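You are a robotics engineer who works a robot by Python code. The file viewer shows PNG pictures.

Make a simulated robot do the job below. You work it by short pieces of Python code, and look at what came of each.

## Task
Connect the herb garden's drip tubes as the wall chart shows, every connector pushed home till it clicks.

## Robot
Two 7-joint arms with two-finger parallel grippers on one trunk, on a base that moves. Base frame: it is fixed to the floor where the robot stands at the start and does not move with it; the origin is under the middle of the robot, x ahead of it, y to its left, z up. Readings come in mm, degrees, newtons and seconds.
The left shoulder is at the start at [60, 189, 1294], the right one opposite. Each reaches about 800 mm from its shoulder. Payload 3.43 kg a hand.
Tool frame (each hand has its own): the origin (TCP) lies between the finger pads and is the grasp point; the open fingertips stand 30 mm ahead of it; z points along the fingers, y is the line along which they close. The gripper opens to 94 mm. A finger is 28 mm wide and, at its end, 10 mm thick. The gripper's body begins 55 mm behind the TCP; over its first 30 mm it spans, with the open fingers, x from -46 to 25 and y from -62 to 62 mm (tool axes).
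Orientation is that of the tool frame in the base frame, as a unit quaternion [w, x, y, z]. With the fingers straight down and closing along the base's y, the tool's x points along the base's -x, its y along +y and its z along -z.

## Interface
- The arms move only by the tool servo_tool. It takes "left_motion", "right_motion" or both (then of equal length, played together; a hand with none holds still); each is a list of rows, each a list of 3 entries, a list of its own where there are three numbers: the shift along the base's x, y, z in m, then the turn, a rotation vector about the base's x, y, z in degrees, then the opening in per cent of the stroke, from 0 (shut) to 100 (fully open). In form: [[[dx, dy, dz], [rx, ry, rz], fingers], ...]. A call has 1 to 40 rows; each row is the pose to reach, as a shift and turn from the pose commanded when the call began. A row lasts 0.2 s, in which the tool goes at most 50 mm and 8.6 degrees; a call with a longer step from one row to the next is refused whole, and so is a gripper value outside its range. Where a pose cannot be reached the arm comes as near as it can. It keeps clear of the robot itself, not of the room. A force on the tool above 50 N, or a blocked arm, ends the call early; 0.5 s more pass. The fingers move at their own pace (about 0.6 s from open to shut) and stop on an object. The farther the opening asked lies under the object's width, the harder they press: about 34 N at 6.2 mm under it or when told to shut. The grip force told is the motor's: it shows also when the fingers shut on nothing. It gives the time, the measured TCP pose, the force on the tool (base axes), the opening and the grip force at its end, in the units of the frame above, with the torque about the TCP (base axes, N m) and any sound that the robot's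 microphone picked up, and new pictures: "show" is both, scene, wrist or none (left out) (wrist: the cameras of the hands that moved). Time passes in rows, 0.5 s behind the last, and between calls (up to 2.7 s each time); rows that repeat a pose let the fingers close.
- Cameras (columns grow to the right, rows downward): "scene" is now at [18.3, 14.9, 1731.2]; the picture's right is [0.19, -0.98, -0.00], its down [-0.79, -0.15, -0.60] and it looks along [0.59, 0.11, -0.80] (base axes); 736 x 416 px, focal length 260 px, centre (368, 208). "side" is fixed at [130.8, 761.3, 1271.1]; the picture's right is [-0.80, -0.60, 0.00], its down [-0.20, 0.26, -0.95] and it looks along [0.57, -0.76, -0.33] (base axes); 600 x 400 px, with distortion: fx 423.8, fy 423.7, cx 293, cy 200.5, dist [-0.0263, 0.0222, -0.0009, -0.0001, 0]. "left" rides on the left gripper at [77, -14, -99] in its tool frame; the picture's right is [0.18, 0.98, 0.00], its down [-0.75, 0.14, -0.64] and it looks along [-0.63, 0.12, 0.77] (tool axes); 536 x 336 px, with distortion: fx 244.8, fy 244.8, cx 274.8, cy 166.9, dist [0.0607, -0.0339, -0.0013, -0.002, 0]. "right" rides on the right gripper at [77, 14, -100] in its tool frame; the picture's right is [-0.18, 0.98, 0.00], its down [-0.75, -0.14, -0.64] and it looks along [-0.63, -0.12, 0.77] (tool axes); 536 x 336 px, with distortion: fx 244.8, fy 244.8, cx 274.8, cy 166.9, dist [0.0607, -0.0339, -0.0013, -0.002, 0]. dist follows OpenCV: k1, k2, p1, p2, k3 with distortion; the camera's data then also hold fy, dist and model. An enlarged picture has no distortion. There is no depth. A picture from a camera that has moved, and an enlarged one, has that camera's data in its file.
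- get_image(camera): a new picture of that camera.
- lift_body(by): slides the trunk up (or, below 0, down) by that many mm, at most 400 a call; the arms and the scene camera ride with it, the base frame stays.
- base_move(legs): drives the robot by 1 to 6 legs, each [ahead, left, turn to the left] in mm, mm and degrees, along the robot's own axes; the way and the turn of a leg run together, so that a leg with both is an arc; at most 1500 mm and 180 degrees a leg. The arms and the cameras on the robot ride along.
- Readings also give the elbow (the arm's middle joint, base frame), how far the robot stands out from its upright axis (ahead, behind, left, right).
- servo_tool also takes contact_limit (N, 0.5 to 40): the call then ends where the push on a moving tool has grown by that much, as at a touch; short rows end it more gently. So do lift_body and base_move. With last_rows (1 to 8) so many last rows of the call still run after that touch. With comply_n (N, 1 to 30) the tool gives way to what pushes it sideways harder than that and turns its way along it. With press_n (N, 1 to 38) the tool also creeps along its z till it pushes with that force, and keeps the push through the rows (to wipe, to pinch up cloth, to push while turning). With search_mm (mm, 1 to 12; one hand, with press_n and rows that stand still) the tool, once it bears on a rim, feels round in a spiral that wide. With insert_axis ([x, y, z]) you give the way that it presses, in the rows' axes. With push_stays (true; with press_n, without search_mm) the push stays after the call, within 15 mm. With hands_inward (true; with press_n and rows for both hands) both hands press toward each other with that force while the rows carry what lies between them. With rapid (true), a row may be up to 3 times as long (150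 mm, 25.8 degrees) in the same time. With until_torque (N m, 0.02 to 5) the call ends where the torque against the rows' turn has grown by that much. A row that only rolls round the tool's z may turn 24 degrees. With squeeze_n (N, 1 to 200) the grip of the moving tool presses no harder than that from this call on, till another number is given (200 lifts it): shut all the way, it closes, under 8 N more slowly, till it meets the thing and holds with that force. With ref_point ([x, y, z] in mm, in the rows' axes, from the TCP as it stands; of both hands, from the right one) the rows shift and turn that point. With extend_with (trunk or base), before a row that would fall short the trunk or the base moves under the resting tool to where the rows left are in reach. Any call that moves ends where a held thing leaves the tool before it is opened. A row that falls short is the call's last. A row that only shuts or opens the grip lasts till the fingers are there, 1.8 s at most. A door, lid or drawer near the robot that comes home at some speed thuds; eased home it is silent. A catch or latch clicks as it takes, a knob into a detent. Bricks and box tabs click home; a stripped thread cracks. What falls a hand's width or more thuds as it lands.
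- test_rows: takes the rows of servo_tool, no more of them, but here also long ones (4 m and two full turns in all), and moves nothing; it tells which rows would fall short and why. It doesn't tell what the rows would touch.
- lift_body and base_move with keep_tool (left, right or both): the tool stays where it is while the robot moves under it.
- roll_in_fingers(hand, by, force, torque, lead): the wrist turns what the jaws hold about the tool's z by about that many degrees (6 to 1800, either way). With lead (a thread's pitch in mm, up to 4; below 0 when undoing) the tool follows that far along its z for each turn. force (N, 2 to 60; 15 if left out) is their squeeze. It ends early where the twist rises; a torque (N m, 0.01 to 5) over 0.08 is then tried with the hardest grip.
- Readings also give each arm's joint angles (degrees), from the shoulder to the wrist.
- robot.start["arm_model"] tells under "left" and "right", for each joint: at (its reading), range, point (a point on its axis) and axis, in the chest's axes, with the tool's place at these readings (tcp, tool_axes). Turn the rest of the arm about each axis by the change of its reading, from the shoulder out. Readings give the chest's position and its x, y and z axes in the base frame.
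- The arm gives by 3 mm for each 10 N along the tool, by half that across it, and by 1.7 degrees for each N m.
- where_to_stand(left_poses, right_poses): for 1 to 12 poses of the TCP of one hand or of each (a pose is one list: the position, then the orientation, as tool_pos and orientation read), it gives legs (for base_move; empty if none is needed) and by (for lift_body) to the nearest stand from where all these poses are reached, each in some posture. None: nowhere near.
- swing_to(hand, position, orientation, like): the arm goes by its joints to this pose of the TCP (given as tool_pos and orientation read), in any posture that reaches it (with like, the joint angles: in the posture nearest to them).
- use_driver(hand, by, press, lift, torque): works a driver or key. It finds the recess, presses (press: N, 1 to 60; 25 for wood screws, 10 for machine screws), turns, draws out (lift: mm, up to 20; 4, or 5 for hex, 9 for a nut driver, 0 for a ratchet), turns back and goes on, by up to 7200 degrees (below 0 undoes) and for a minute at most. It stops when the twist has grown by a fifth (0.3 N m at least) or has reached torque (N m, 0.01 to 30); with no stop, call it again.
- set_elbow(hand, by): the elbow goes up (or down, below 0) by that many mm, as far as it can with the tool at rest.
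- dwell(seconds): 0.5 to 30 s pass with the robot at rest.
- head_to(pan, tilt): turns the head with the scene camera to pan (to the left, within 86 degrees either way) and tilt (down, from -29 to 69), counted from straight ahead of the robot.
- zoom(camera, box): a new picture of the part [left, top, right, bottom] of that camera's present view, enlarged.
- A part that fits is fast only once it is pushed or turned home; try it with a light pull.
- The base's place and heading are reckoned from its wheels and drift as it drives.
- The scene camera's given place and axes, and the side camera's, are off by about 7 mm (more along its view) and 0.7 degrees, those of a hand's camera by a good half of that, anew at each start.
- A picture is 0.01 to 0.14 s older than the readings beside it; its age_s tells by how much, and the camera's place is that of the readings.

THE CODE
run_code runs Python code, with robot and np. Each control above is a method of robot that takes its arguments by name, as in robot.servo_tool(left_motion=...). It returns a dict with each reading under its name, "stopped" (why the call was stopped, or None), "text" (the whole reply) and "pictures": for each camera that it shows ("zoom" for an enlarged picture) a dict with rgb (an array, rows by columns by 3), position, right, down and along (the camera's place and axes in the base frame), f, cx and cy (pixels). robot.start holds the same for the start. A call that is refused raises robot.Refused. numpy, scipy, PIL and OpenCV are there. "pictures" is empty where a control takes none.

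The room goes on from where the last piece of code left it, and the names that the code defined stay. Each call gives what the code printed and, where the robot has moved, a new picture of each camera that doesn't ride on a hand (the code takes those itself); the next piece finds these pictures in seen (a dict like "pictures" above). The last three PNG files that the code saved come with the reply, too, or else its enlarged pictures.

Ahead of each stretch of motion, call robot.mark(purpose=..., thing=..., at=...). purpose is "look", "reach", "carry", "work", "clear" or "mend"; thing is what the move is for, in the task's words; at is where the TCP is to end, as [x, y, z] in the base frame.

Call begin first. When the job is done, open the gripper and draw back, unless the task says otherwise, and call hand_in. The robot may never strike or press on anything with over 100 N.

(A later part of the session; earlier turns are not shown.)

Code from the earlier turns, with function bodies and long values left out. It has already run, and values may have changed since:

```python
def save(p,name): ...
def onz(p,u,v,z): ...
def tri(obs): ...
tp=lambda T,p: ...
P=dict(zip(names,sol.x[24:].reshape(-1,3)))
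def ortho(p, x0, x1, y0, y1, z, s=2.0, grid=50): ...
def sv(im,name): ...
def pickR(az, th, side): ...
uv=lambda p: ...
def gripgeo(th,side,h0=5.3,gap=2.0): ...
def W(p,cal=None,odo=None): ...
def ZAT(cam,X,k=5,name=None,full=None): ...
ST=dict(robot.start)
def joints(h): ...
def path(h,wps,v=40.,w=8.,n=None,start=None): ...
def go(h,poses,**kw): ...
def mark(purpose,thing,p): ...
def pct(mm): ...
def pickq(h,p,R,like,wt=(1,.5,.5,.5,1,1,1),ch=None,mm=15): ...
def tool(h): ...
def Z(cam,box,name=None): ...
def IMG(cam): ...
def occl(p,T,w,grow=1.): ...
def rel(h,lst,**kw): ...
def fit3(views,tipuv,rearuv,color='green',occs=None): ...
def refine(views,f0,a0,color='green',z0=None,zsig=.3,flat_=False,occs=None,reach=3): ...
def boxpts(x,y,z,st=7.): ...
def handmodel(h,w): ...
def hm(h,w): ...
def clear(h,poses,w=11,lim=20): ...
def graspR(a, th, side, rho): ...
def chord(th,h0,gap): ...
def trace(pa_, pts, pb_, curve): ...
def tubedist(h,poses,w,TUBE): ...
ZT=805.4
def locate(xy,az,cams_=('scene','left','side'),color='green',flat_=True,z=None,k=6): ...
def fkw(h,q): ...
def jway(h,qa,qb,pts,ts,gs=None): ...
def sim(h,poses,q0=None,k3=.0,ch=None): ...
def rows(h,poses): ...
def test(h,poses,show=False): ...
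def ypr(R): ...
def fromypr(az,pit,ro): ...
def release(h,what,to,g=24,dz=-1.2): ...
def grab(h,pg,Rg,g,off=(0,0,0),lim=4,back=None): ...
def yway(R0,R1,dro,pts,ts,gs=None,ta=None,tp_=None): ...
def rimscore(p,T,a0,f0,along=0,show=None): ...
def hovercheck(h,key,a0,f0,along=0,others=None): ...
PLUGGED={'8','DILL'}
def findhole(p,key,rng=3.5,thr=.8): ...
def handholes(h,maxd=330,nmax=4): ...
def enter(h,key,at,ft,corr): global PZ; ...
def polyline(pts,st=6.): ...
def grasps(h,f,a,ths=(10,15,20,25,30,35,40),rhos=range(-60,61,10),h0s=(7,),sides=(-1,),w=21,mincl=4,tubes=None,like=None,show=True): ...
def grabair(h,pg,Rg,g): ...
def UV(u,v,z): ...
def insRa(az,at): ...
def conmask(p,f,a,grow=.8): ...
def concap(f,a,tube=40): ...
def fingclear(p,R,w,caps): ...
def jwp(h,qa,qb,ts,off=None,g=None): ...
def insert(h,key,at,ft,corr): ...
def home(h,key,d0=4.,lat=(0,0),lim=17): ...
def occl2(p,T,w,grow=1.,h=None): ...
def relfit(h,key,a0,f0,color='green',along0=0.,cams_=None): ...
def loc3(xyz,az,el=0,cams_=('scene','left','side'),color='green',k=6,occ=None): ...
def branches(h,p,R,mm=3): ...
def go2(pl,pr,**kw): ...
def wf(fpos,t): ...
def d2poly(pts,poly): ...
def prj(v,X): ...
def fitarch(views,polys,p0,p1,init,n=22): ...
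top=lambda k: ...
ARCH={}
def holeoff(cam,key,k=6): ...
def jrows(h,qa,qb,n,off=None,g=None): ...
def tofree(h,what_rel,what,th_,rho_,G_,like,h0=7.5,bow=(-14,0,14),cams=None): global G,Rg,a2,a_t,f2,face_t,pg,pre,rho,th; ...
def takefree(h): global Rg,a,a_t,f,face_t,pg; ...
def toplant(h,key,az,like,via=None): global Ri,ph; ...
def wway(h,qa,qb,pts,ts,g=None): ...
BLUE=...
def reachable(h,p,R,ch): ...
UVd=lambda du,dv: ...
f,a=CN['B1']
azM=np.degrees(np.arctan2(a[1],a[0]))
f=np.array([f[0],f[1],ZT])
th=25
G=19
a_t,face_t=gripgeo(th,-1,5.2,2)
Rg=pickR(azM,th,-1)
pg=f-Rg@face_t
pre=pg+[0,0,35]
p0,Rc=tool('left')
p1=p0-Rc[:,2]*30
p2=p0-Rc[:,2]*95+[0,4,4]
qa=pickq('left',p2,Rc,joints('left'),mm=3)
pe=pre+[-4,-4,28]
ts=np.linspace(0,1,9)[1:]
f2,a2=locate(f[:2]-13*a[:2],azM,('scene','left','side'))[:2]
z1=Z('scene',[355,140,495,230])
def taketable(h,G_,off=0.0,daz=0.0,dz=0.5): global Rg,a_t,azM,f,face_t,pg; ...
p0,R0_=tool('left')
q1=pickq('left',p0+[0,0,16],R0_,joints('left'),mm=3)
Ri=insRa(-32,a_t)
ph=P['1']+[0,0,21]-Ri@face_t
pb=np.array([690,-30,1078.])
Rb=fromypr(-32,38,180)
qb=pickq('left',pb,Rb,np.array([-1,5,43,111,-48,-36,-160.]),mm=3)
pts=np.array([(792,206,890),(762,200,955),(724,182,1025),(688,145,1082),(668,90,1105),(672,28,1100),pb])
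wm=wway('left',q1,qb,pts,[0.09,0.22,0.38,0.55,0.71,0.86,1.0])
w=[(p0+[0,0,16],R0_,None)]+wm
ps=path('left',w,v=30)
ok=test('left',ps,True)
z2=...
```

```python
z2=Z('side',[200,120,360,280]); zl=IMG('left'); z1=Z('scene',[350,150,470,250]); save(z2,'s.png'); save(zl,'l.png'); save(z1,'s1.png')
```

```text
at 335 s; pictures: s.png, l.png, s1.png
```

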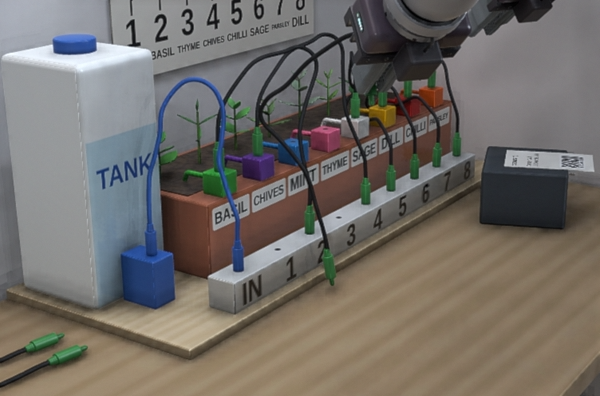

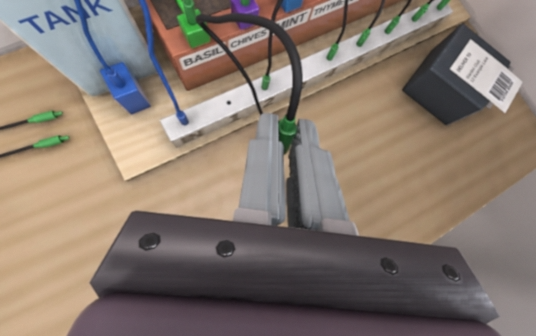

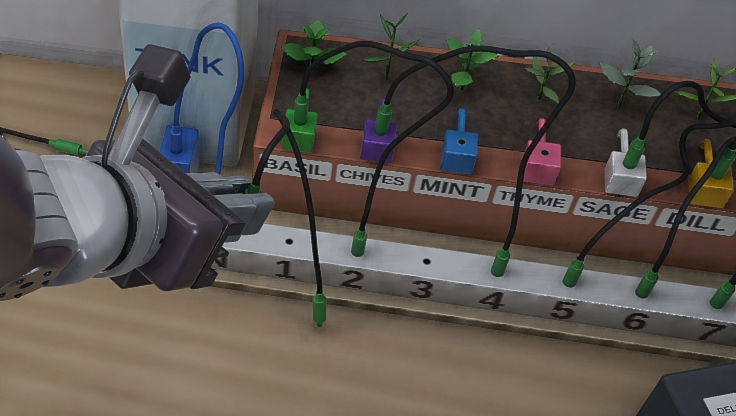

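```python
print(tri([(W(z1),320,327),(W(z2),332,287)]), tri([(W(z1),279,114),(W(z2),260,110)]))
z1b=Z('scene',[350,150,470,250]); z2b=Z('side',[200,120,360,280])
print(ph, tool('left')[0])
```

```text
(array([791.45, -95.91, 797.44]), [3.5, 3.5]) (array([ 843.35,  -36.34, 1007.37]), [1.1, 1.1])
[815.81 -39.61 895.3 ] [ 689.81  -31.28 1075.78]
at 336 s; pictures: 1345_zoom.png, 1346_zoom.png
```

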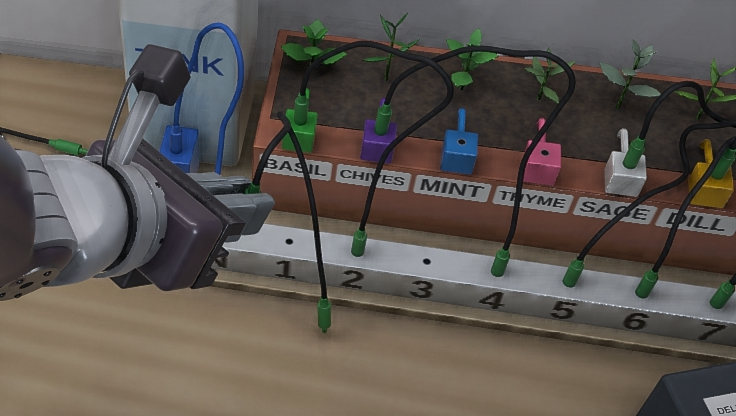

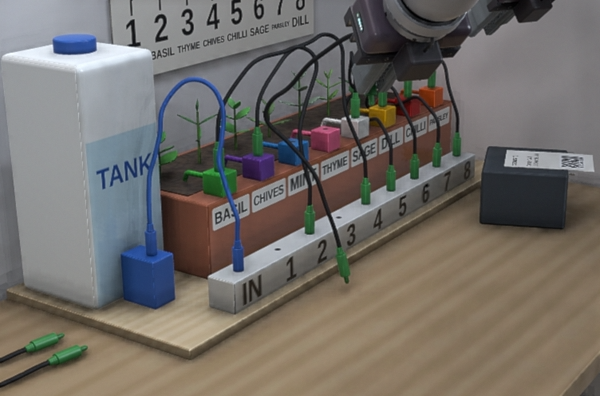

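```python
print(tri([(W(z1b),325,333),(W(z2b),348,283)]))
w1=[(np.array([680,-56,1064.]),fromypr(-32,38,180),None),(np.array([686,-62,1030.]),fromypr(-32,38,180),None),(np.array([730,-54,985.]),fromypr(-32,34,180),None)]
w2=[(np.array([788,-44,934.]),fromypr(-32,28,180),None),(ph+[-6,0,9],Ri,None),(ph,Ri,None)]
ps=path('left',w1+w2,v=20)
ok=test('left',path('left',w1+w2+[(ph-[0,0,24],Ri,None)],v=20))
if ok:
    r=go('left',ps)
    at,ft,corr=relfit('left','1',a_t,face_t)
    print(at,ft,corr)
```

```text
(array([ 777.64, -102.99,  805.52]), [0.3, 0.3])
16 rows; min margin 3 min |j6| 33 err 0.0 end [  -2.   53.   58.   51.  -41.  -51. -167.]
every row is in reach
t 339.5 pos [814.66 -40.78 896.93] err [-1.15 -1.17  1.63] 0.4deg F [0.4, 0.4, -1.2] M [-0.02, -0.05, 0.01] w 10.5 grip 33.7 q [  -2.   46.   63.   51.  -42.  -50. -166.] chest z 1203.6 stopped None ["left joints allow a turn about the tool's z of: [10.0, -340.0]"]
rim fit [[188.7, -0.2, -1.0], [187.1, -0.0, -0.5], [187.1, -0.2, -1.5]]
holes [('3', [0.7, -1.6])] views [('side', True, 0), ('scene', True, 0), ('right', True, 27)]
tool corr [-0.18  0.01 -1.53] [ 0.01  0.   -0.04] along 0.3 | tip-hole [-1.7  -0.96 10.52] axis [-0.01  0.01 -1.  ]
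[-0.91  0.    0.41] [-13.46   0.    36.56] [-0.19 -0.   -1.53]
at 339 s; pictures: scene, side, z1.png
```

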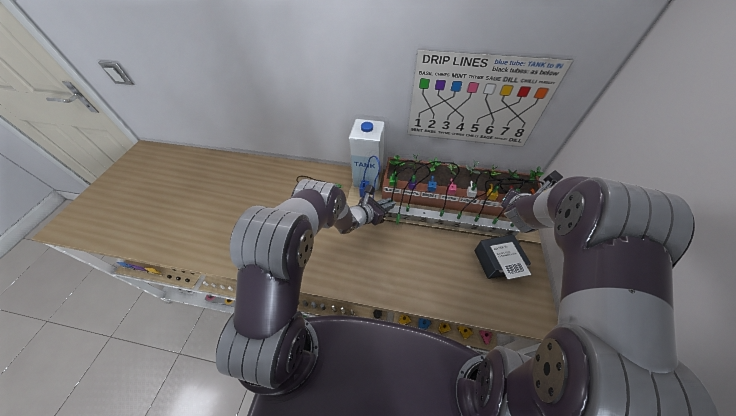

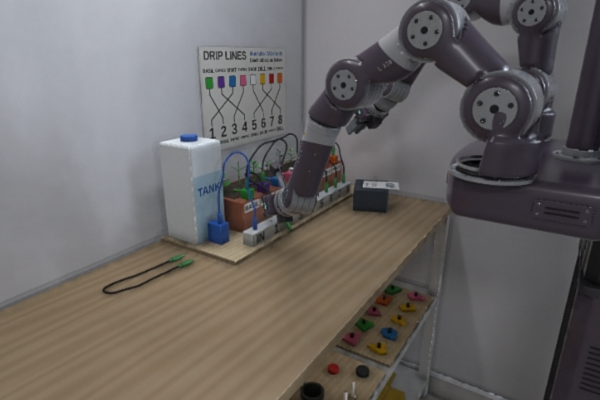

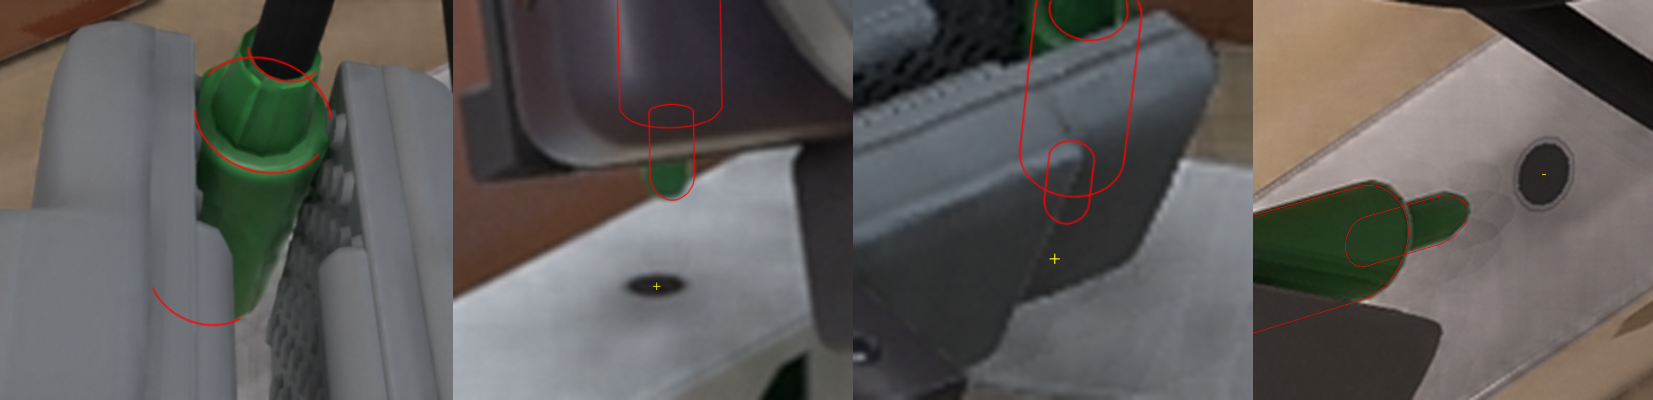

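```python
mark('work','black tube into port 1',tool('left')[0]-[0,0,22])
ok=insert('left','1',at,ft,corr+np.array([0.3,0.2,0]))
print(ok,PLUGGED)
z1=Z('scene',[365,150,455,235]); save(z1,'s1.png'); zr=ZAT('right',np.array([830,-90,850.]),2.5); save(zr,'r.png'); zl=IMG('left'); save(zl,'l.png')
```

```text
t 341.2 pos [815.89 -38.86 882.06] err [0.31 0.68 0.1 ] 0.4deg F [-0.1, -1.9, 2.8] M [-0.07, -0.08, 0.0] w 10.5 grip 34.3 q [  -1.   51.   62.   48.  -42.  -52. -166.] chest z 1203.7 stopped None ["left joints allow a turn about the tool's z of: [10.0, -340.0]"]
depth 3.9
t 343.2 pos [816.38 -38.81 874.45]  F [-4.8, -0.1, 13.0] M [-0.16, -0.15, -0.09] w 10.5 grip 34.0 q [  -1.   53.   61.   46.  -43.  -52. -166.] chest z 1203.0 stopped None ["left joints allow a turn about the tool's z of: [10.0, -340.0]", 'heard: snap']
depth 11.5
t 344.2 pos [815.83 -39.05 875.43]  F [-0.5, -1.0, -2.1] M [-0.01, 0.1, -0.1] w 10.5 grip 34.0 q [  -2.   52.   62.   47.  -42.  -51. -166.] chest z 1203.0 stopped None ["left joints allow a turn about the tool's z of: [10.0, -340.0]"]
pull: moved 1.0 mean F [-1.83, -2.18, -1.72]
True {'1', 'PARSLEY', '4', 'DILL', 'BASIL', 'SAGE', '5', '6', 'CHIVES', '7', 'TANK', 'CHILLI', '8', 'IN', '2'}
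at 344 s; pictures: scene, side, s1.png, r.png, l.png
```

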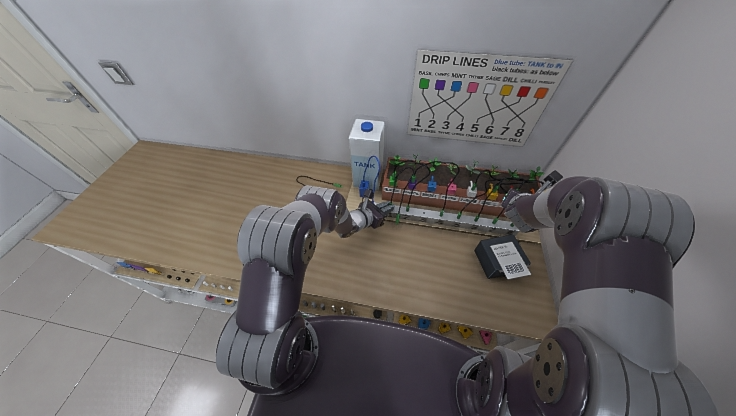

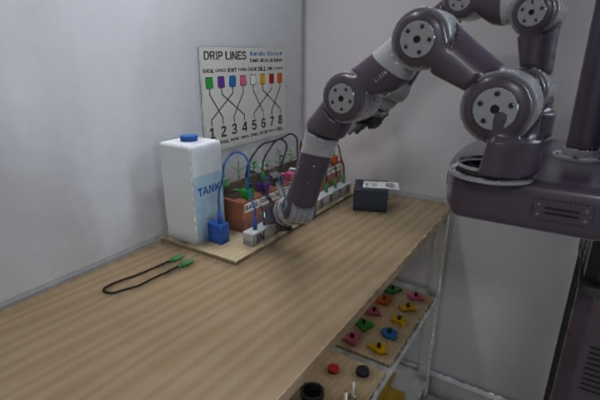

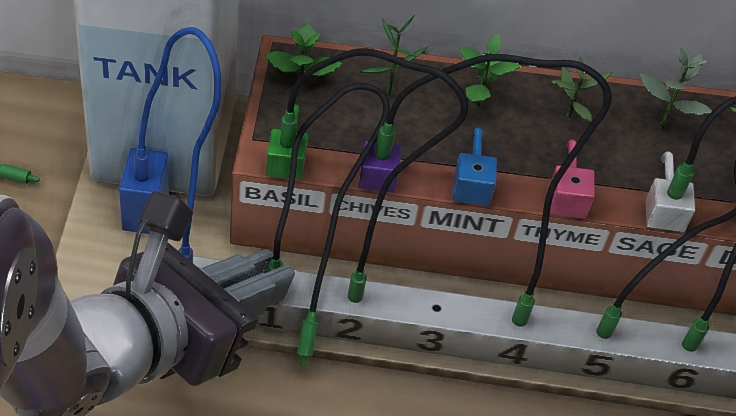

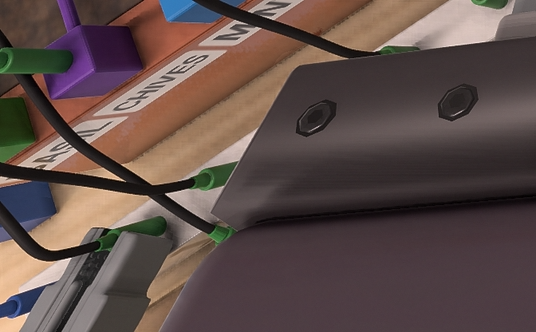

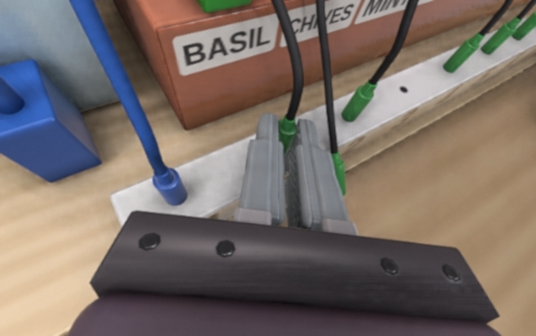

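```python
zs=W(z1); wl_=W(zl); wr_=W(zr)
rear=tri([(zs,314,311),(wl_,337,153),(wr_,215,229)]); tip=onz(zs,303,368,801); print(rear,tip,np.linalg.norm(tip-rear[0]))
d=tip-rear[0]; d/=np.linalg.norm(d)
f,a=loc3((tip+rear[0])/2,np.degrees(np.arctan2(d[1],d[0])),np.degrees(np.arcsin(d[2])),('scene','left'))[:2]
print(joints('left'))
for th_ in (18,25):
  a_,f_=gripgeo(th_,-1,7.5,2)
  for rho in range(-20,31,10):
    Rg=graspR(a,th_,-1,rho); pg=f-Rg@f_
    print(th_,rho,ypr(Rg).round(0),clear('left',[(pg,Rg,None)],19,12),branches('left',pg,Rg))
  for az in (-10,-5,0,5,10):
    Ri=insRa(az,a_); pi_=P['MINT']-Ri@f_; print('   MINT',az,branches('left',pi_,Ri))
```

```text
(array([821.28, -89.12, 848.4 ]), [0.3, 0.6, 0.7]) [799.23 -88.23 801.  ] 52.28456127672471
face [803.76 -97.82 818.08] axis [-0.8   0.01 -0.59] az 179.6 el -36.4 shifts [[10.4, -0.2], [-0.1, 0.1]] n [90, 120] err 0.17
[  -1.6   52.1   62.    47.2  -41.9  -51.4 -166.4]
18 -20 [  49.   65. -140.] {'tip/manifold': -7.0, 'tip/board': 7.7, 'body/manifold': 2.9} [[-29, 67, 42, 20, 147, -48, 56], [-29, 68, 36, 29, -35, 46, -122]]
18 -10 [  28.   70. -156.] {'tip/manifold': -5.0, 'tip/board': 10.7, 'body/manifold': 7.6} [[-25, 59, 45, 31, 152, -34, 47], [-25, 59, 45, 31, -28, 34, -133]]
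18 0 [  -0.   72. -180.] {'tip/manifold': -6.2, 'body/manifold': 11.2} [[-21, 55, 48, 35, -12, 25, -153]]
18 10 [-29.  70. 156.] {'tip/manifold': -8.0, 'tip/board': 9.5, 'body/manifold': 6.9} [[-17, 57, 37, 50, -161, -17, -10], [-17, 61, 25, 60, 23, 14, 166]]
18 20 [-49.  65. 140.] {'tip/manifold': -9.5, 'tip/board': 6.4, 'body/manifold': 1.7} [[-12, 55, 47, 39, -138, -25, -38], [-12, 55, 47, 39, 42, 25, 142]]
18 30 [-64.  58. 131.] {'tip/manifold': -10.8, 'tip/board': 3.7, 'body/manifold': -1.9} [[-8, 60, 43, 38, -125, -34, -56], [-8, 60, 43, 38, 55, 34, 124]]
   MINT -10 [[-28, 56, 64, 15, 28, -29, 159], [-28, 58, 46, 40, -158, 38, -14]]
   MINT -5 [[-31, 59, 49, 33, 35, -37, 158], [-31, 61, 42, 42, -147, 40, -20]]
   MINT 0 [[-33, 62, 43, 36, 45, -40, 152], [-33, 62, 43, 36, -135, 40, -28]]
   MINT 5 [[-35, 64, 43, 31, 56, -42, 144], [-35, 64, 43, 31, -124, 42, -36]]
   MINT 10 [[-36, 67, 46, 19, 69, -43, 133], [-36, 67, 46, 19, -111, 43, -47]]
25 -20 [  61.   69. -128.] {'tip/manifold': -5.9, 'tip/board': 9.9, 'body/manifold': 2.9} [[-28, 75, 33, 16, 155, -58, 47], [-28, 80, 9, 44, -27, 49, -128]]
25 -10 [  39.   76. -145.] {'tip/manifold': -4.0, 'body/manifold': 7.2} [[-24, 69, 22, 43, 160, -39, 39], [-24, 65, 39, 25, -17, 45, -144]]
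25 0 [  -0.   79. -180.] {'tip/manifold': -5.2, 'body/manifold': 11.1} [[-20, 60, 43, 29, -5, 37, -161]]
25 10 [-40.  76. 145.] {'tip/manifold': -7.0, 'body/manifold': 6.2} []
25 20 [-62.  69. 128.] {'tip/manifold': -8.5, 'tip/board': 9.2, 'body/manifold': 1.1} [[-12, 61, 42, 33, -151, -36, -25], [-12, 60, 48, 24, 27, 39, 157]]
25 30 [-75.  62. 121.] {'tip/manifold': -9.8, 'tip/board': 6.0, 'body/manifold': -3.5, 'body/blocks': 5.5} [[-8, 65, 43, 24, -141, -45, -39], [-8, 65, 43, 24, 39, 45, 141]]
   MINT -10 [[-28, 55, 46, 40, 27, -28, 161], [-28, 55, 46, 40, -153, 28, -19]]
   MINT -5 [[-30, 57, 42, 42, 40, -31, 154], [-30, 57, 42, 42, -140, 31, -26]]
   MINT 0 [[-32, 58, 44, 36, 54, -32, 143], [-32, 58, 44, 36, -126, 32, -37]]
   MINT 5 [[-34, 60, 44, 30, 66, -34, 134], [-34, 60, 44, 30, -114, 34, -46]]
   MINT 10 [[-36, 64, 47, 18, 81, -37, 122], [-36, 64, 47, 18, -99, 37, -58]]
at 344 s; pictures: fit.png
```

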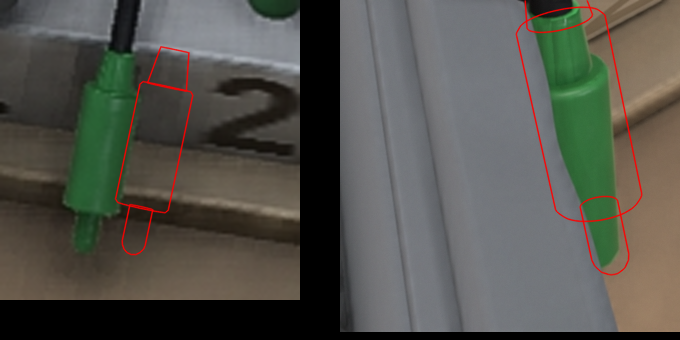

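```python
R3=rear[0]
zq=W(ZAT('scene',R3+[-12,0,-18],12)); 
zs_=np.linspace(798,830,65); X=np.array([onz(zs,303,368,z) for z in zs_]); i=np.argmin(np.abs(np.linalg.norm(X-R3,axis=1)-44)); tip=X[i]
a=(tip-R3)/np.linalg.norm(tip-R3); f=tip-10*a; print(tip,f,a,np.degrees(np.arcsin(a[2])))
vl=W(ZAT('left',f-13*a,4))
out=refine([zq,vl],f,a,'green',occs=[None,occl(vl,tool('left'),10.5)]); print(out[:2])
```

```text
[784.03 -89.61 824.5 ] [792.45 -89.5  829.9 ] [-0.84 -0.01 -0.54] -32.68782886496355
face [803.32 -96.84 819.43] axis [-0.79 -0.   -0.61] az -179.7 el -37.8 shifts [[9.5, -0.8], [-0.1, 0.1]] n [120, 120] err 0.11
(array([803.32, -96.84, 819.43]), array([-0.79, -0.  , -0.61]))
at 344 s; pictures: fit.png
```

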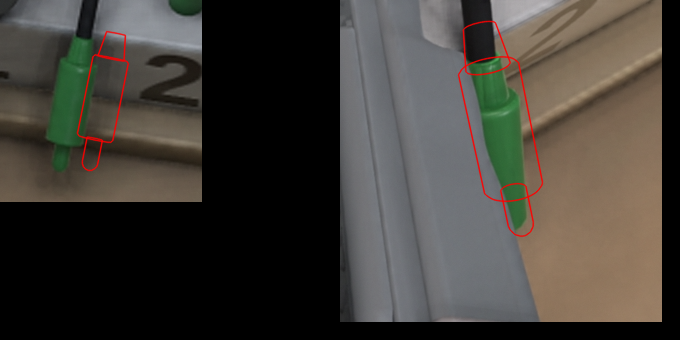

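```python
a=np.array([-0.75,0,-0.66]); a/=np.linalg.norm(a); f=R3+34*a
th=18; rho=-6; G=19
a_t,face_t=gripgeo(th,-1,5.5,2); Rg=graspR(a,th,-1,rho); pg=f-Rg@face_t; pre=pg-Rg[:,2]*36
p0,Rc=tool('left'); p1=p0-Rc[:,2]*24
qa=pickq('left',p1,Rc,joints('left'),mm=3); qb=pickq('left',pre,Rg,np.array([-22,52,48,45,-35,22,-130.]),mm=3); print(qa,qb,ypr(Rg),pre)
ts=[0.25,0.5,0.75]
pts=[p1+(pre-p1)*t+np.array([-16,0,12])*np.sin(np.pi*t) for t in ts]
w=[(p1,Rc,pct(G))]+wway('left',qa,qb,pts,ts,pct(G))+[(pre,Rg,pct(G))]
ps=path('left',w,v=22); ok=test('left',ps,True)
cl=[round(float(fingclear(x[0],x[1],G,[concap(f,a)])),1) for x in ps]; print(clear('left',ps,G),cl)
if ok and min(cl)>4:
    release('left','black tube',p1,g=G,dz=-0.8)
    mark('reach','free end of the tube from port 1',pg)
    go('left',path('left',w,v=22))
    f2,a2=loc3(f-13*a,180,-41,('left','side'))[:2]
    print(f2-f,a2)
```

```text
[   0.26   46.86   65.88   50.75  -43.    -53.34 -167.68] [ -25.11   38.93   58.47   43.59  -36.21   23.15 -124.62] [  14.2    66.09 -168.84] [782.09 -95.56 895.52]
10 rows; min margin 4 min |j6| 3 err 0.1 end [ -25.   39.   59.   43.  -36.   23. -125.]
[  -1.   50.   63.   50.  -43.  -52. -167.]
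[  -3.   40.   64.   60.  -41.  -44. -164.]
[  -9.   35.   57.   69.  -36.  -26. -156.]
[ -17.   33.   57.   62.  -20.   -4. -158.]
[ -24.   34.   67.   39.  -33.   20. -131.]
every row is in reach
{'tip/manifold': 7.9, 'body/manifold': 18.7} [26.9, 35.7, 36.5, 37.5, 41.1, 41.2, 38.2, 35.1, 30.3, 27.7]
t 344.9 pos [817.07 -38.2  875.63]  F [-0.3, 0.6, 0.4] M [-0.02, -0.01, 0.05] w 18.7 grip 0.1 q [  -2.   52.   62.   47.  -42.  -52. -167.] chest z 1203.1 stopped None ["left joints allow a turn about the tool's z of: [10.0, -340.0]"]
t 347.5 pos [780.77 -95.64 897.61] err [-1.33 -0.08  2.09] 0.2deg F [0.6, 0.1, 0.3] M [0.01, -0.02, -0.02] w 18.7 grip 0.1 q [ -25.   35.   69.   33.  -32.   26. -129.] chest z 1200.8 stopped None ["left joints allow a turn about the tool's z of: [80.0, -310.0]"]
face [798.65 -86.93 823.41] axis [-0.66 -0.01 -0.76] az -179.4 el -49.0 shifts [[-0.0, -0.0], [-0.2, -0.6]] n [104, 120] err 0.07
[ 2.9   2.19 -2.53] [-0.66 -0.01 -0.76]
at 347 s; pictures: scene, side, fit.png
```

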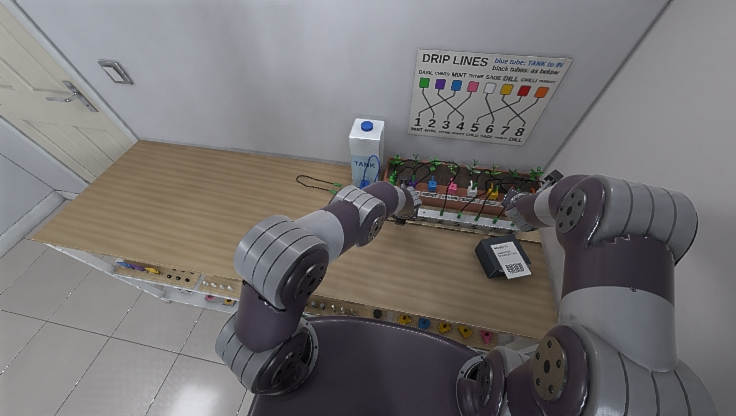

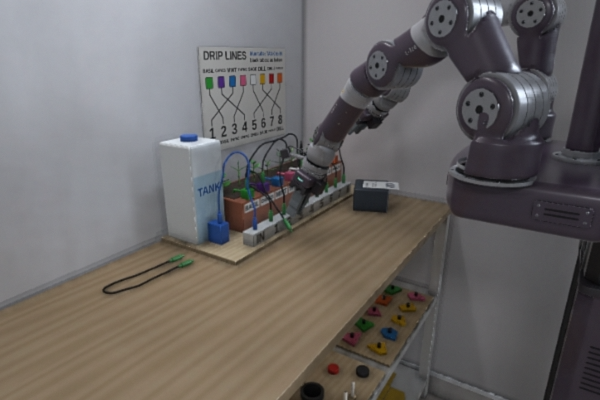

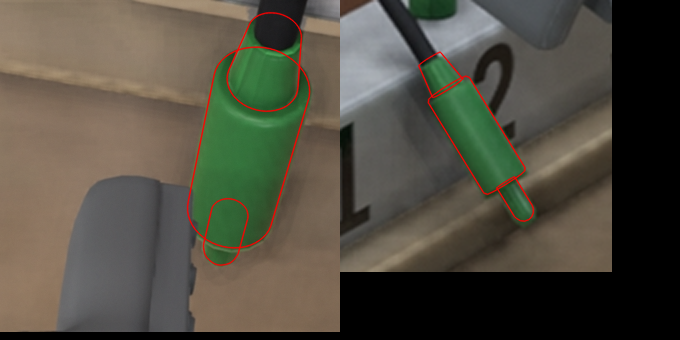

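```python
for th_ in (18,22,26):
  for h0 in (5.5,7):
    for gap in (2,3.5):
      a_,f_=gripgeo(th_,-1,h0,gap); R_=graspR(a2,th_,-1,-6); p_=f2-R_@f_
      print(th_,h0,gap,f_.round(1),ypr(R_).round(0),clear('left',[(p_,R_,None)],19,12),branches('left',p_,R_)[-1:])
```

```text
18 5.5 2 [-14.9   0.   33.6] [  12.   59. -172.] {'tip/manifold': 3.9} [[-25, 49, 49, 52, -81, 16, -79]]
18 5.5 3.5 [-16.4   0.   34.1] [  12.   59. -172.] {'tip/manifold': 3.0} [[-25, 49, 48, 53, -81, 16, -79]]
18 7 2 [-15.4   0.   32.2] [  12.   59. -172.] {'tip/manifold': 2.8} [[-25, 49, 49, 52, -81, 16, -79]]
18 7 3.5 [-16.8   0.   32.7] [  12.   59. -172.] {'tip/manifold': 1.8} [[-25, 49, 48, 53, -81, 16, -79]]
22 5.5 2 [-14.    0.   35.4] [  13.   63. -171.] {'tip/manifold': 4.4} [[-24, 49, 48, 49, -58, 17, -102]]
22 5.5 3.5 [-15.4   0.   35.9] [  13.   63. -171.] {'tip/manifold': 3.4} [[-24, 49, 48, 50, -58, 17, -102]]
22 7 2 [-14.5   0.   34. ] [  13.   63. -171.] {'tip/manifold': 3.2} [[-24, 50, 48, 49, -58, 17, -102]]
22 7 3.5 [-15.9   0.   34.5] [  13.   63. -171.] {'tip/manifold': 2.3} [[-24, 50, 47, 50, -58, 17, -102]]
26 5.5 2 [-12.8   0.   37. ] [  14.   66. -170.] {'tip/manifold': 4.9} [[-24, 50, 47, 47, -39, 20, -121]]
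26 5.5 3.5 [-14.2   0.   37.6] [  14.   66. -170.] {'tip/manifold': 3.9} [[-24, 51, 46, 47, -39, 20, -121]]
26 7 2 [-13.5   0.   35.6] [  14.   66. -170.] {'tip/manifold': 3.8} [[-24, 51, 46, 47, -39, 20, -121]]
26 7 3.5 [-14.8   0.   36.3] [  14.   66. -170.] {'tip/manifold': 2.8} [[-24, 51, 46, 47, -39, 20, -121]]
at 347 s; pictures: none, as the robot has not moved
```

```python
th=24; rho=-6; a_t,face_t=gripgeo(th,-1,6,2)
takefree('left')
z1=Z('scene',[385,145,485,225]); save(z1,'s1.png'); z2=Z('side',[240,125,330,225]); save(z2,'s2.png')
```

```text
t 349.9 pos [795.88 -90.7  859.9 ] err [-0.14 -0.91 -1.56] 0.1deg F [-0.1, -0.8, -0.9] M [0.02, 0.04, 0.01] w 10.5 grip 32.3 q [ -24.   45.   66.   27.  -35.   24. -126.] chest z 1200.8 stopped None ["left joints allow a turn about the tool's z of: [90.0, -310.0]"]
rim fit [[180.4, 0.4, -1.5], [179.2, 0.3, -1.5], [176.5, 0.4, -1.0]]
[-0.92  0.    0.38] [-13.69   0.    35.6 ] [-0.91  0.    0.41] [-13.64   0.    35.74]
at 350 s; pictures: scene, side, z1.png, s1.png, s2.png
```

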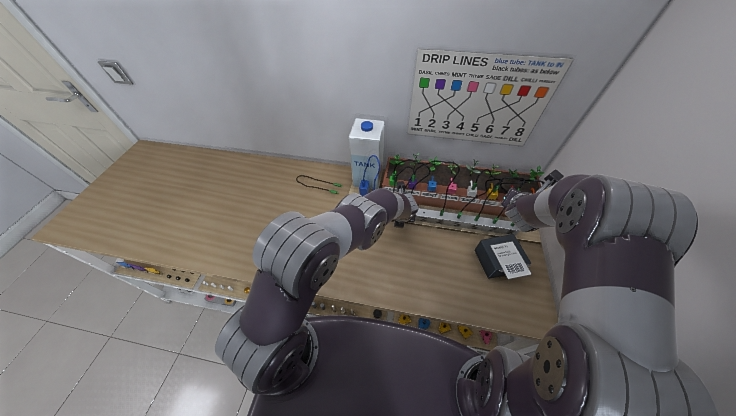

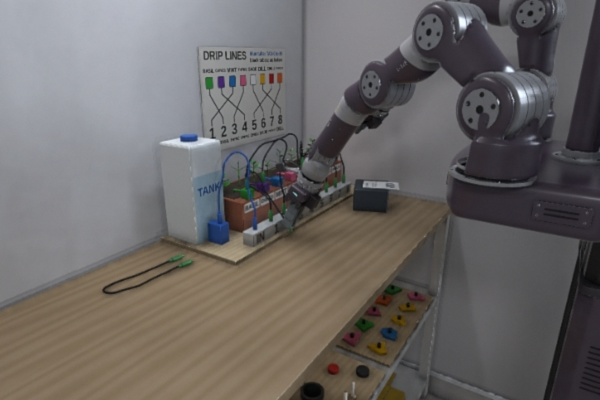

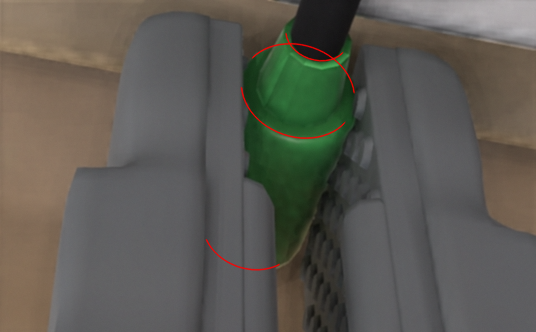

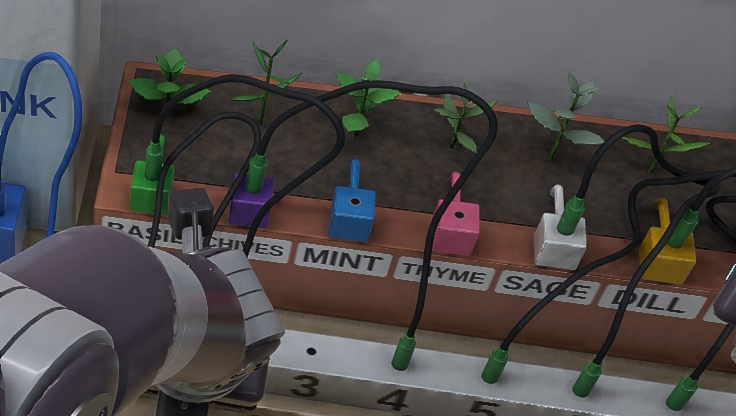

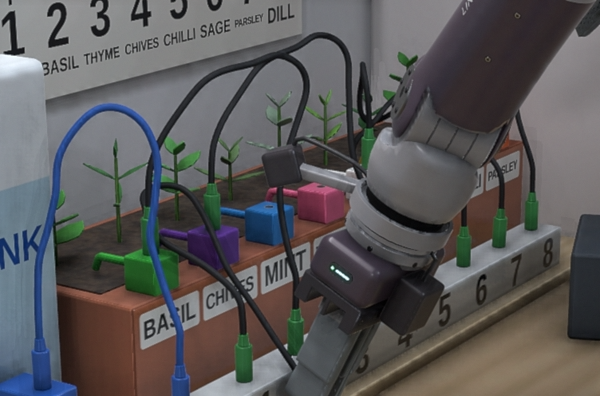

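```python
zs=W(z1); zd=W(z2)
p2s=prj(zs,[top('2')])[0]; p4d=prj(zd,[top('4')])[0]
ARCH['2']=fitarch([zs,zd],[[tuple(p2s),(248,240),(265,205),(310,175),(340,145),(330,112),(290,92),(235,78),(185,90),(160,115),(155,142)],[(295,310),(296,265),(288,230),(282,195),(290,140),(305,95),(298,65),(275,57),(215,72),(175,115),(152,170),(149,205)]],top('2'),top('BASIL'),[UV(840,-178,930),UV(850,-195,990),UV(860,-215,1030),UV(880,-170,1055),UV(905,-120,1020)])
ARCH['4']=fitarch([zs,zd],[[(411,337),(422,285),(432,220),(455,185),(485,150),(492,118),(470,97),(420,88),(360,86),(300,105),(268,130),(260,155)],[tuple(p4d),(p4d[0]-3,p4d[1]-50),(355,150),(350,100),(347,50),(325,35),(290,47),(255,72),(225,120),(213,160),(212,185)]],top('4'),top('CHIVES'),[UV(840,-302,930),UV(860,-300,980),UV(870,-310,1040),UV(880,-270,1060),UV(905,-200,1020)])
for k in '24': print(k); print(np.array([uv(x) for x in ARCH[k]]).round(0).T)
TUB=np.vstack([polyline(ARCH[k],4) for k in '24'])
for az in (-10,-5,0,5,10):
    Ri=insRa(az,a_t); pi_=P['MINT']-Ri@face_t
    print(az,[round(float(tubedist('left',[(pi_,Ri,None),(pi_+[0,0,25],Ri,None)],12,polyline(ARCH[k],4)))) for k in '24'])
```

```text
len 362.0 cost 10.0
len 364.0 cost 9.0
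2
[[ 833.  832.  833.  838.  843.  848.  851.  855.  857.  856.  856.  861.  867.  874.  880.  886.  890.  895.  899.  903.  907.  908.]
 [-179. -180. -181. -182. -184. -187. -193. -205. -216. -224. -229. -223. -208. -192. -175. -159. -145. -132. -123. -116. -113. -112.]
 [ 881.  898.  914.  930.  946.  962.  977.  989. 1001. 1016. 1032. 1048. 1053. 1052. 1050. 1047. 1037. 1026. 1011.  995.  978.  961.]]
4
[[ 832.  833.  834.  840.  848.  856.  861.  867.  872.  876.  880.  887.  890.  894.  897.  900.  901.  902.  904.  905.  907.  908.]
 [-303. -303. -302. -301. -299. -297. -300. -306. -314. -319. -318. -304. -287. -271. -254. -238. -224. -210. -198. -190. -185. -183.]
 [ 881.  899.  917.  933.  949.  965.  981.  996. 1011. 1027. 1044. 1053. 1052. 1050. 1045. 1040. 1031. 1021. 1009.  994.  978.  961.]]
-10 [2, 32]
-5 [4, 28]
0 [8, 24]
5 [12, 20]
10 [16, 15]
at 350 s; pictures: none, as the robot has not moved
```

```python
p0,Rc=tool('left'); Ri=insRa(7,a_t); ph=P['MINT']+[0,0,21]-Ri@face_t; fc=tp((p0,Rc),face_t)
pm=UV(805,-256,968)-Ri@face_t
qa=joints('left'); qb=pickq('left',pm,Ri,np.array([-40,35,55,65,-125,42,-28.]),mm=3); print(qb)
fps=[fc+[-8,0,22],UV(768,-165,895),UV(765,-205,945),UV(778,-243,968)]; ts=[0.08,0.4,0.72,0.93]
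wj=jwp('left',qa,qb,ts)
w=[(np.array(fp)-x[1]@face_t,x[1],None) for fp,x in zip(fps,wj)]+[(pm,Ri,None)]
w2=[(UV(865,-255,960)-Ri@face_t,Ri,None),(ph+[-8,0,5],Ri,None),(ph,Ri,None)]
ps=path('left',w+w2,v=22); ok=test('left',path('left',w+w2+[(ph-[0,0,24],Ri,None)],v=22),True)
print(clear('left',ps),[round(float(tubedist('left',[x],12,TUB))) for x in ps])
if ok:
    mark('carry','free end of the tube from port 1 to MINT',ph)
    r=go('left',path('left',w,v=22))
    zl=IMG('left'); save(zl,'l.png'); z2=Z('side',[240,125,330,225]); save(z2,'s2.png'); print(holeoff('left','MINT'))
```

```text
[ -43.48   37.56   53.96   58.48 -118.59   49.35  -28.37]
17 rows; min margin 6 min |j6| 23 err 0.0 end [ -35.   65.   34.   40. -118.   40.  -39.]
[ -25.   44.   62.   34.  -40.   24. -120.]
[-30.  37.  63.  42. -57.  29. -99.]
[-37.  33.  62.  48. -72.  37. -80.]
[-43.  30.  63.  53. -88.  44. -60.]
[ -46.   29.   65.   53. -107.   48.  -39.]
[ -42.   37.   59.   49. -117.   47.  -33.]
[ -39.   47.   49.   47. -118.   43.  -36.]
[ -35.   58.   38.   42. -117.   40.  -40.]
[ -35.   65.   34.   40. -118.   40.  -39.]
every row is in reach
{'tip/manifold': 7.9} [34, 41, 48, 58, 71, 85, 96, 102, 100, 84, 63, 43, 25, 16, 14, 16]
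t 352.6 pos [ 795.32 -197.93  992.47] err [ 0.84  0.36 -1.8 ] 0.1deg F [-0.7, 0.0, -0.5] M [-0.02, 0.01, -0.03] w 10.5 grip 33.0 q [ -43.   30.   86.   21. -107.   44.  -46.] chest z 1203.8 stopped None ["left joints allow a turn about the tool's z of: [150.0, -220.0]"]
(array([1.19, 1.1 ]), np.int32(805))
at 353 s; pictures: scene, side, l.png, s2.png
```

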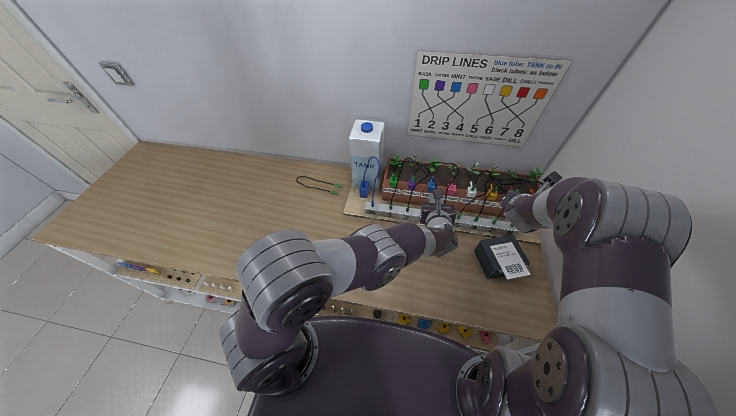

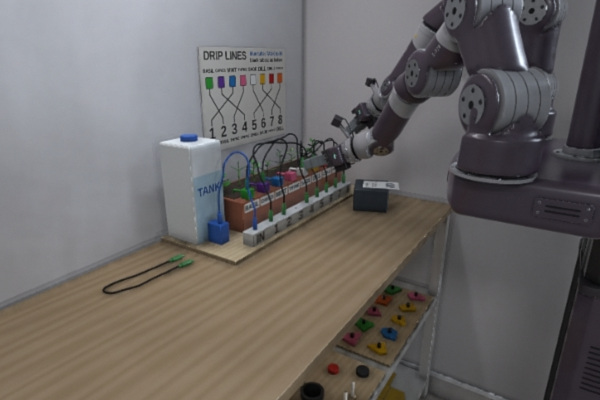

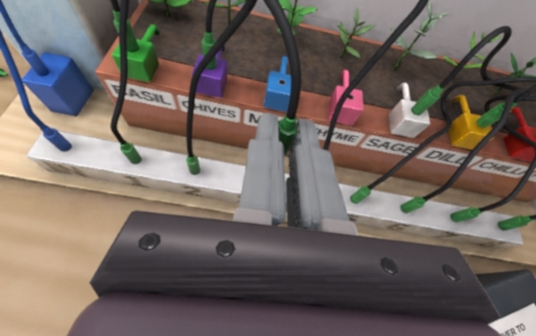

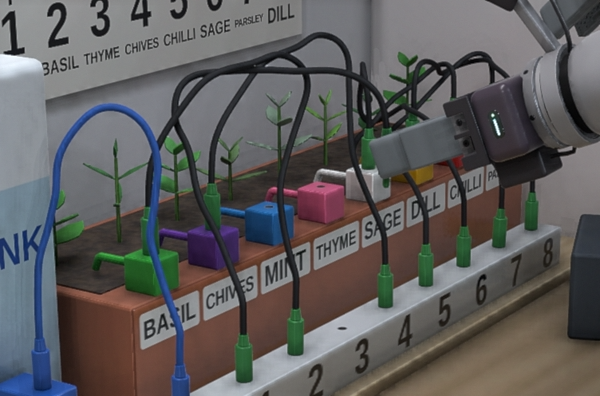

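```python
r=go('left',path('left',w2,v=18))
at,ft,corr=relfit('left','MINT',a_t,face_t)
print(at,ft,corr)
z2=Z('side',[240,125,330,225]); save(z2,'s2.png')
```

```text
t 355.3 pos [ 897.04 -189.25  974.3 ] err [ 0.17 -0.22  0.25] 0.1deg F [0.7, 0.1, 0.1] M [-0.03, 0.0, -0.02] w 10.5 grip 33.2 q [ -35.   57.   56.   16. -106.   36.  -54.] chest z 1203.4 stopped None ["left joints allow a turn about the tool's z of: [140.0, -230.0]"]
rim fit [[197.8, -0.0, -0.5], [197.1, -0.2, -0.5], [194.0, -0.2, -1.0]]
holes [('THYME', [-1.0, -1.0])] views [('side', True, 77), ('scene', False, 0), ('right', True, 0)]
tool corr [-0.2  -0.76  0.02] [-0.    0.   -0.04] along -0.4 | tip-hole [-0.67 -1.11 11.38] axis [-0.01 -0.   -1.  ]
[-0.93  0.    0.37] [-13.54   0.    34.99] [-0.2  -0.78  0.01]
at 355 s; pictures: scene, side, z1.png, s2.png
```

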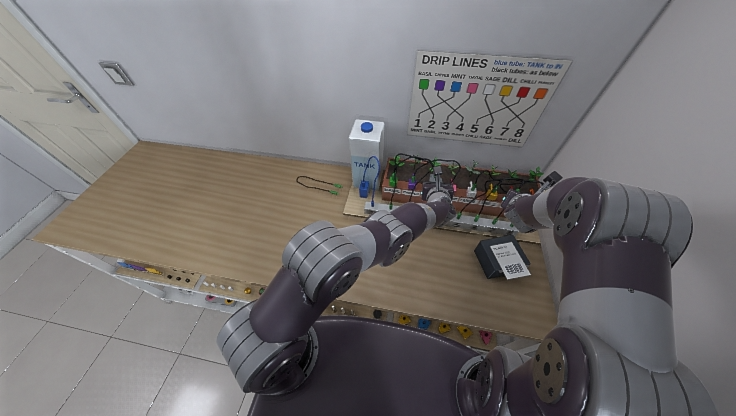

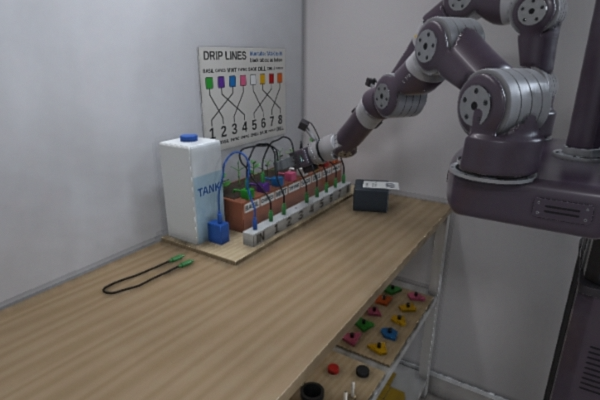

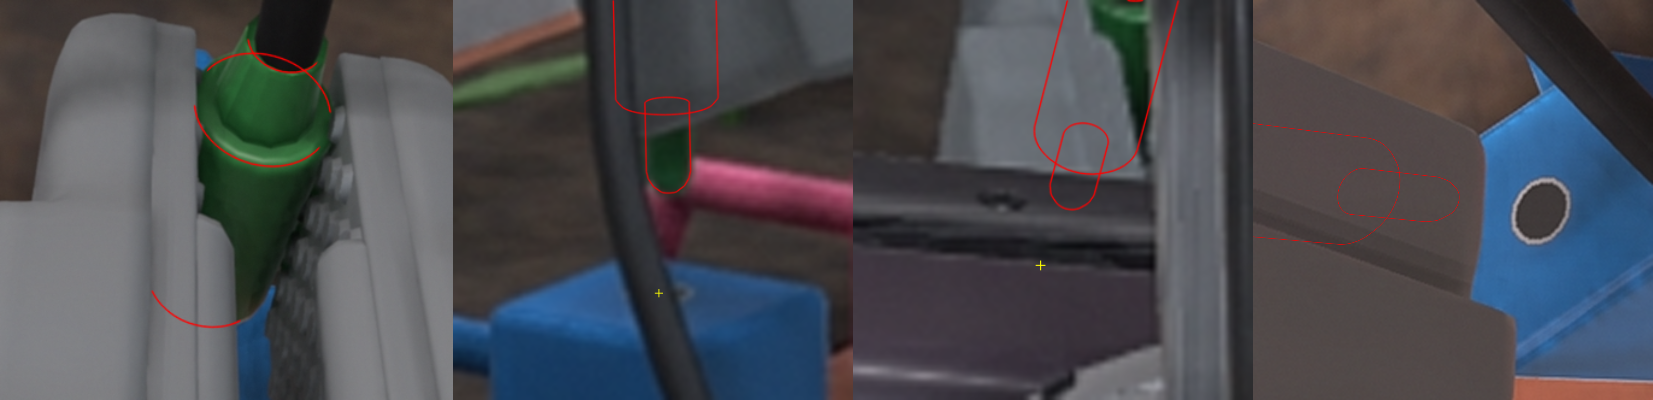

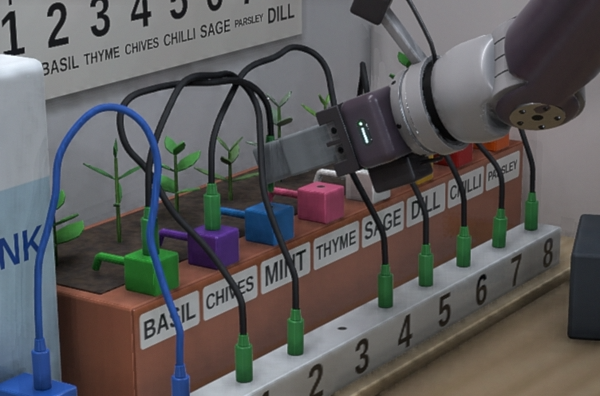

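```python
mark('work','black tube into MINT',tool('left')[0]-[0,0,22])
ok=insert('left','MINT',at,ft,np.array([-0.45,-0.8,-0.5]))
print(ok,PLUGGED)
v1=ZAT('side',P['MINT']+[0,0,6],14); save(v1,'s.png')
```

```text
t 357.0 pos [ 898.1  -187.88  961.2 ] err [0.13 0.25 1.77] 0.2deg F [0.1, 0.5, 1.3] M [0.05, -0.03, 0.04] w 10.5 grip 32.6 q [ -35.   60.   55.   14. -107.   36.  -53.] chest z 1203.5 stopped None ["left joints allow a turn about the tool's z of: [140.0, -230.0]"]
depth 2.2
t 359.1 pos [ 898.58 -187.71  952.38]  F [-1.3, 2.5, 12.8] M [0.09, -0.2, 0.03] w 10.5 grip 32.6 q [ -35.   63.   51.   17. -110.   37.  -50.] chest z 1205.3 stopped None ["left joints allow a turn about the tool's z of: [140.0, -230.0]", 'heard: snap']
depth 11.1
t 359.9 pos [ 898.26 -187.79  953.53]  F [-3.1, -0.2, -5.5] M [-0.02, 0.21, 0.03] w 10.5 grip 32.0 q [ -35.   61.   52.   18. -109.   36.  -50.] chest z 1204.7 stopped None ["left joints allow a turn about the tool's z of: [140.0, -230.0]"]
pull: moved 1.2 mean F [-1.66, -0.15, -4.45]
True {'MINT', '1', 'PARSLEY', '4', 'DILL', 'BASIL', 'SAGE', '5', '6', 'CHIVES', '7', 'TANK', 'CHILLI', '8', 'IN', '2'}
at 360 s; pictures: scene, side, z1.png, s.png
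```

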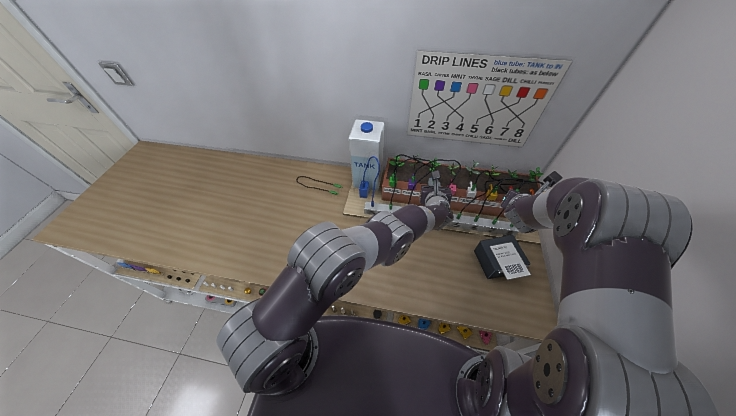

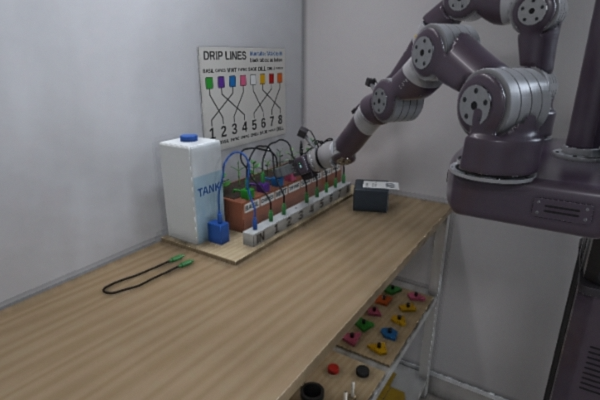

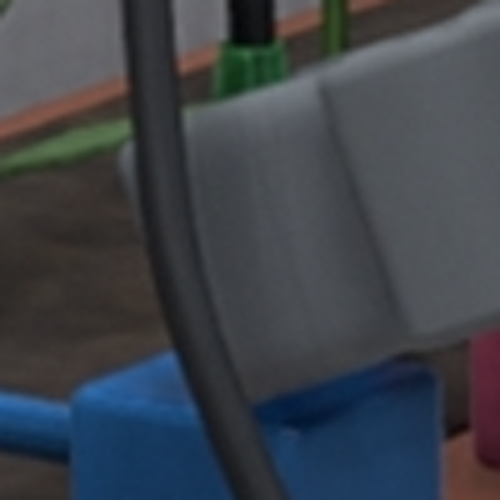

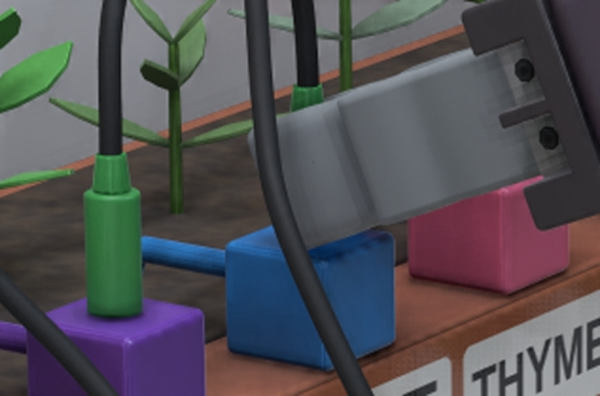

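```python
za=W(ZAT('scene',np.array([915,300,802.]),8)); zb=W(ZAT('side',np.array([915,300,802.]),5))
oa=ortho(za,860,980,150,430,802.2,s=3); ob=ortho(zb,860,980,150,430,802.2,s=3)
sv(np.vstack([np.array(oa),np.array(ob)]),'o.png')
```

```text
at 360 s; pictures: o.png
```

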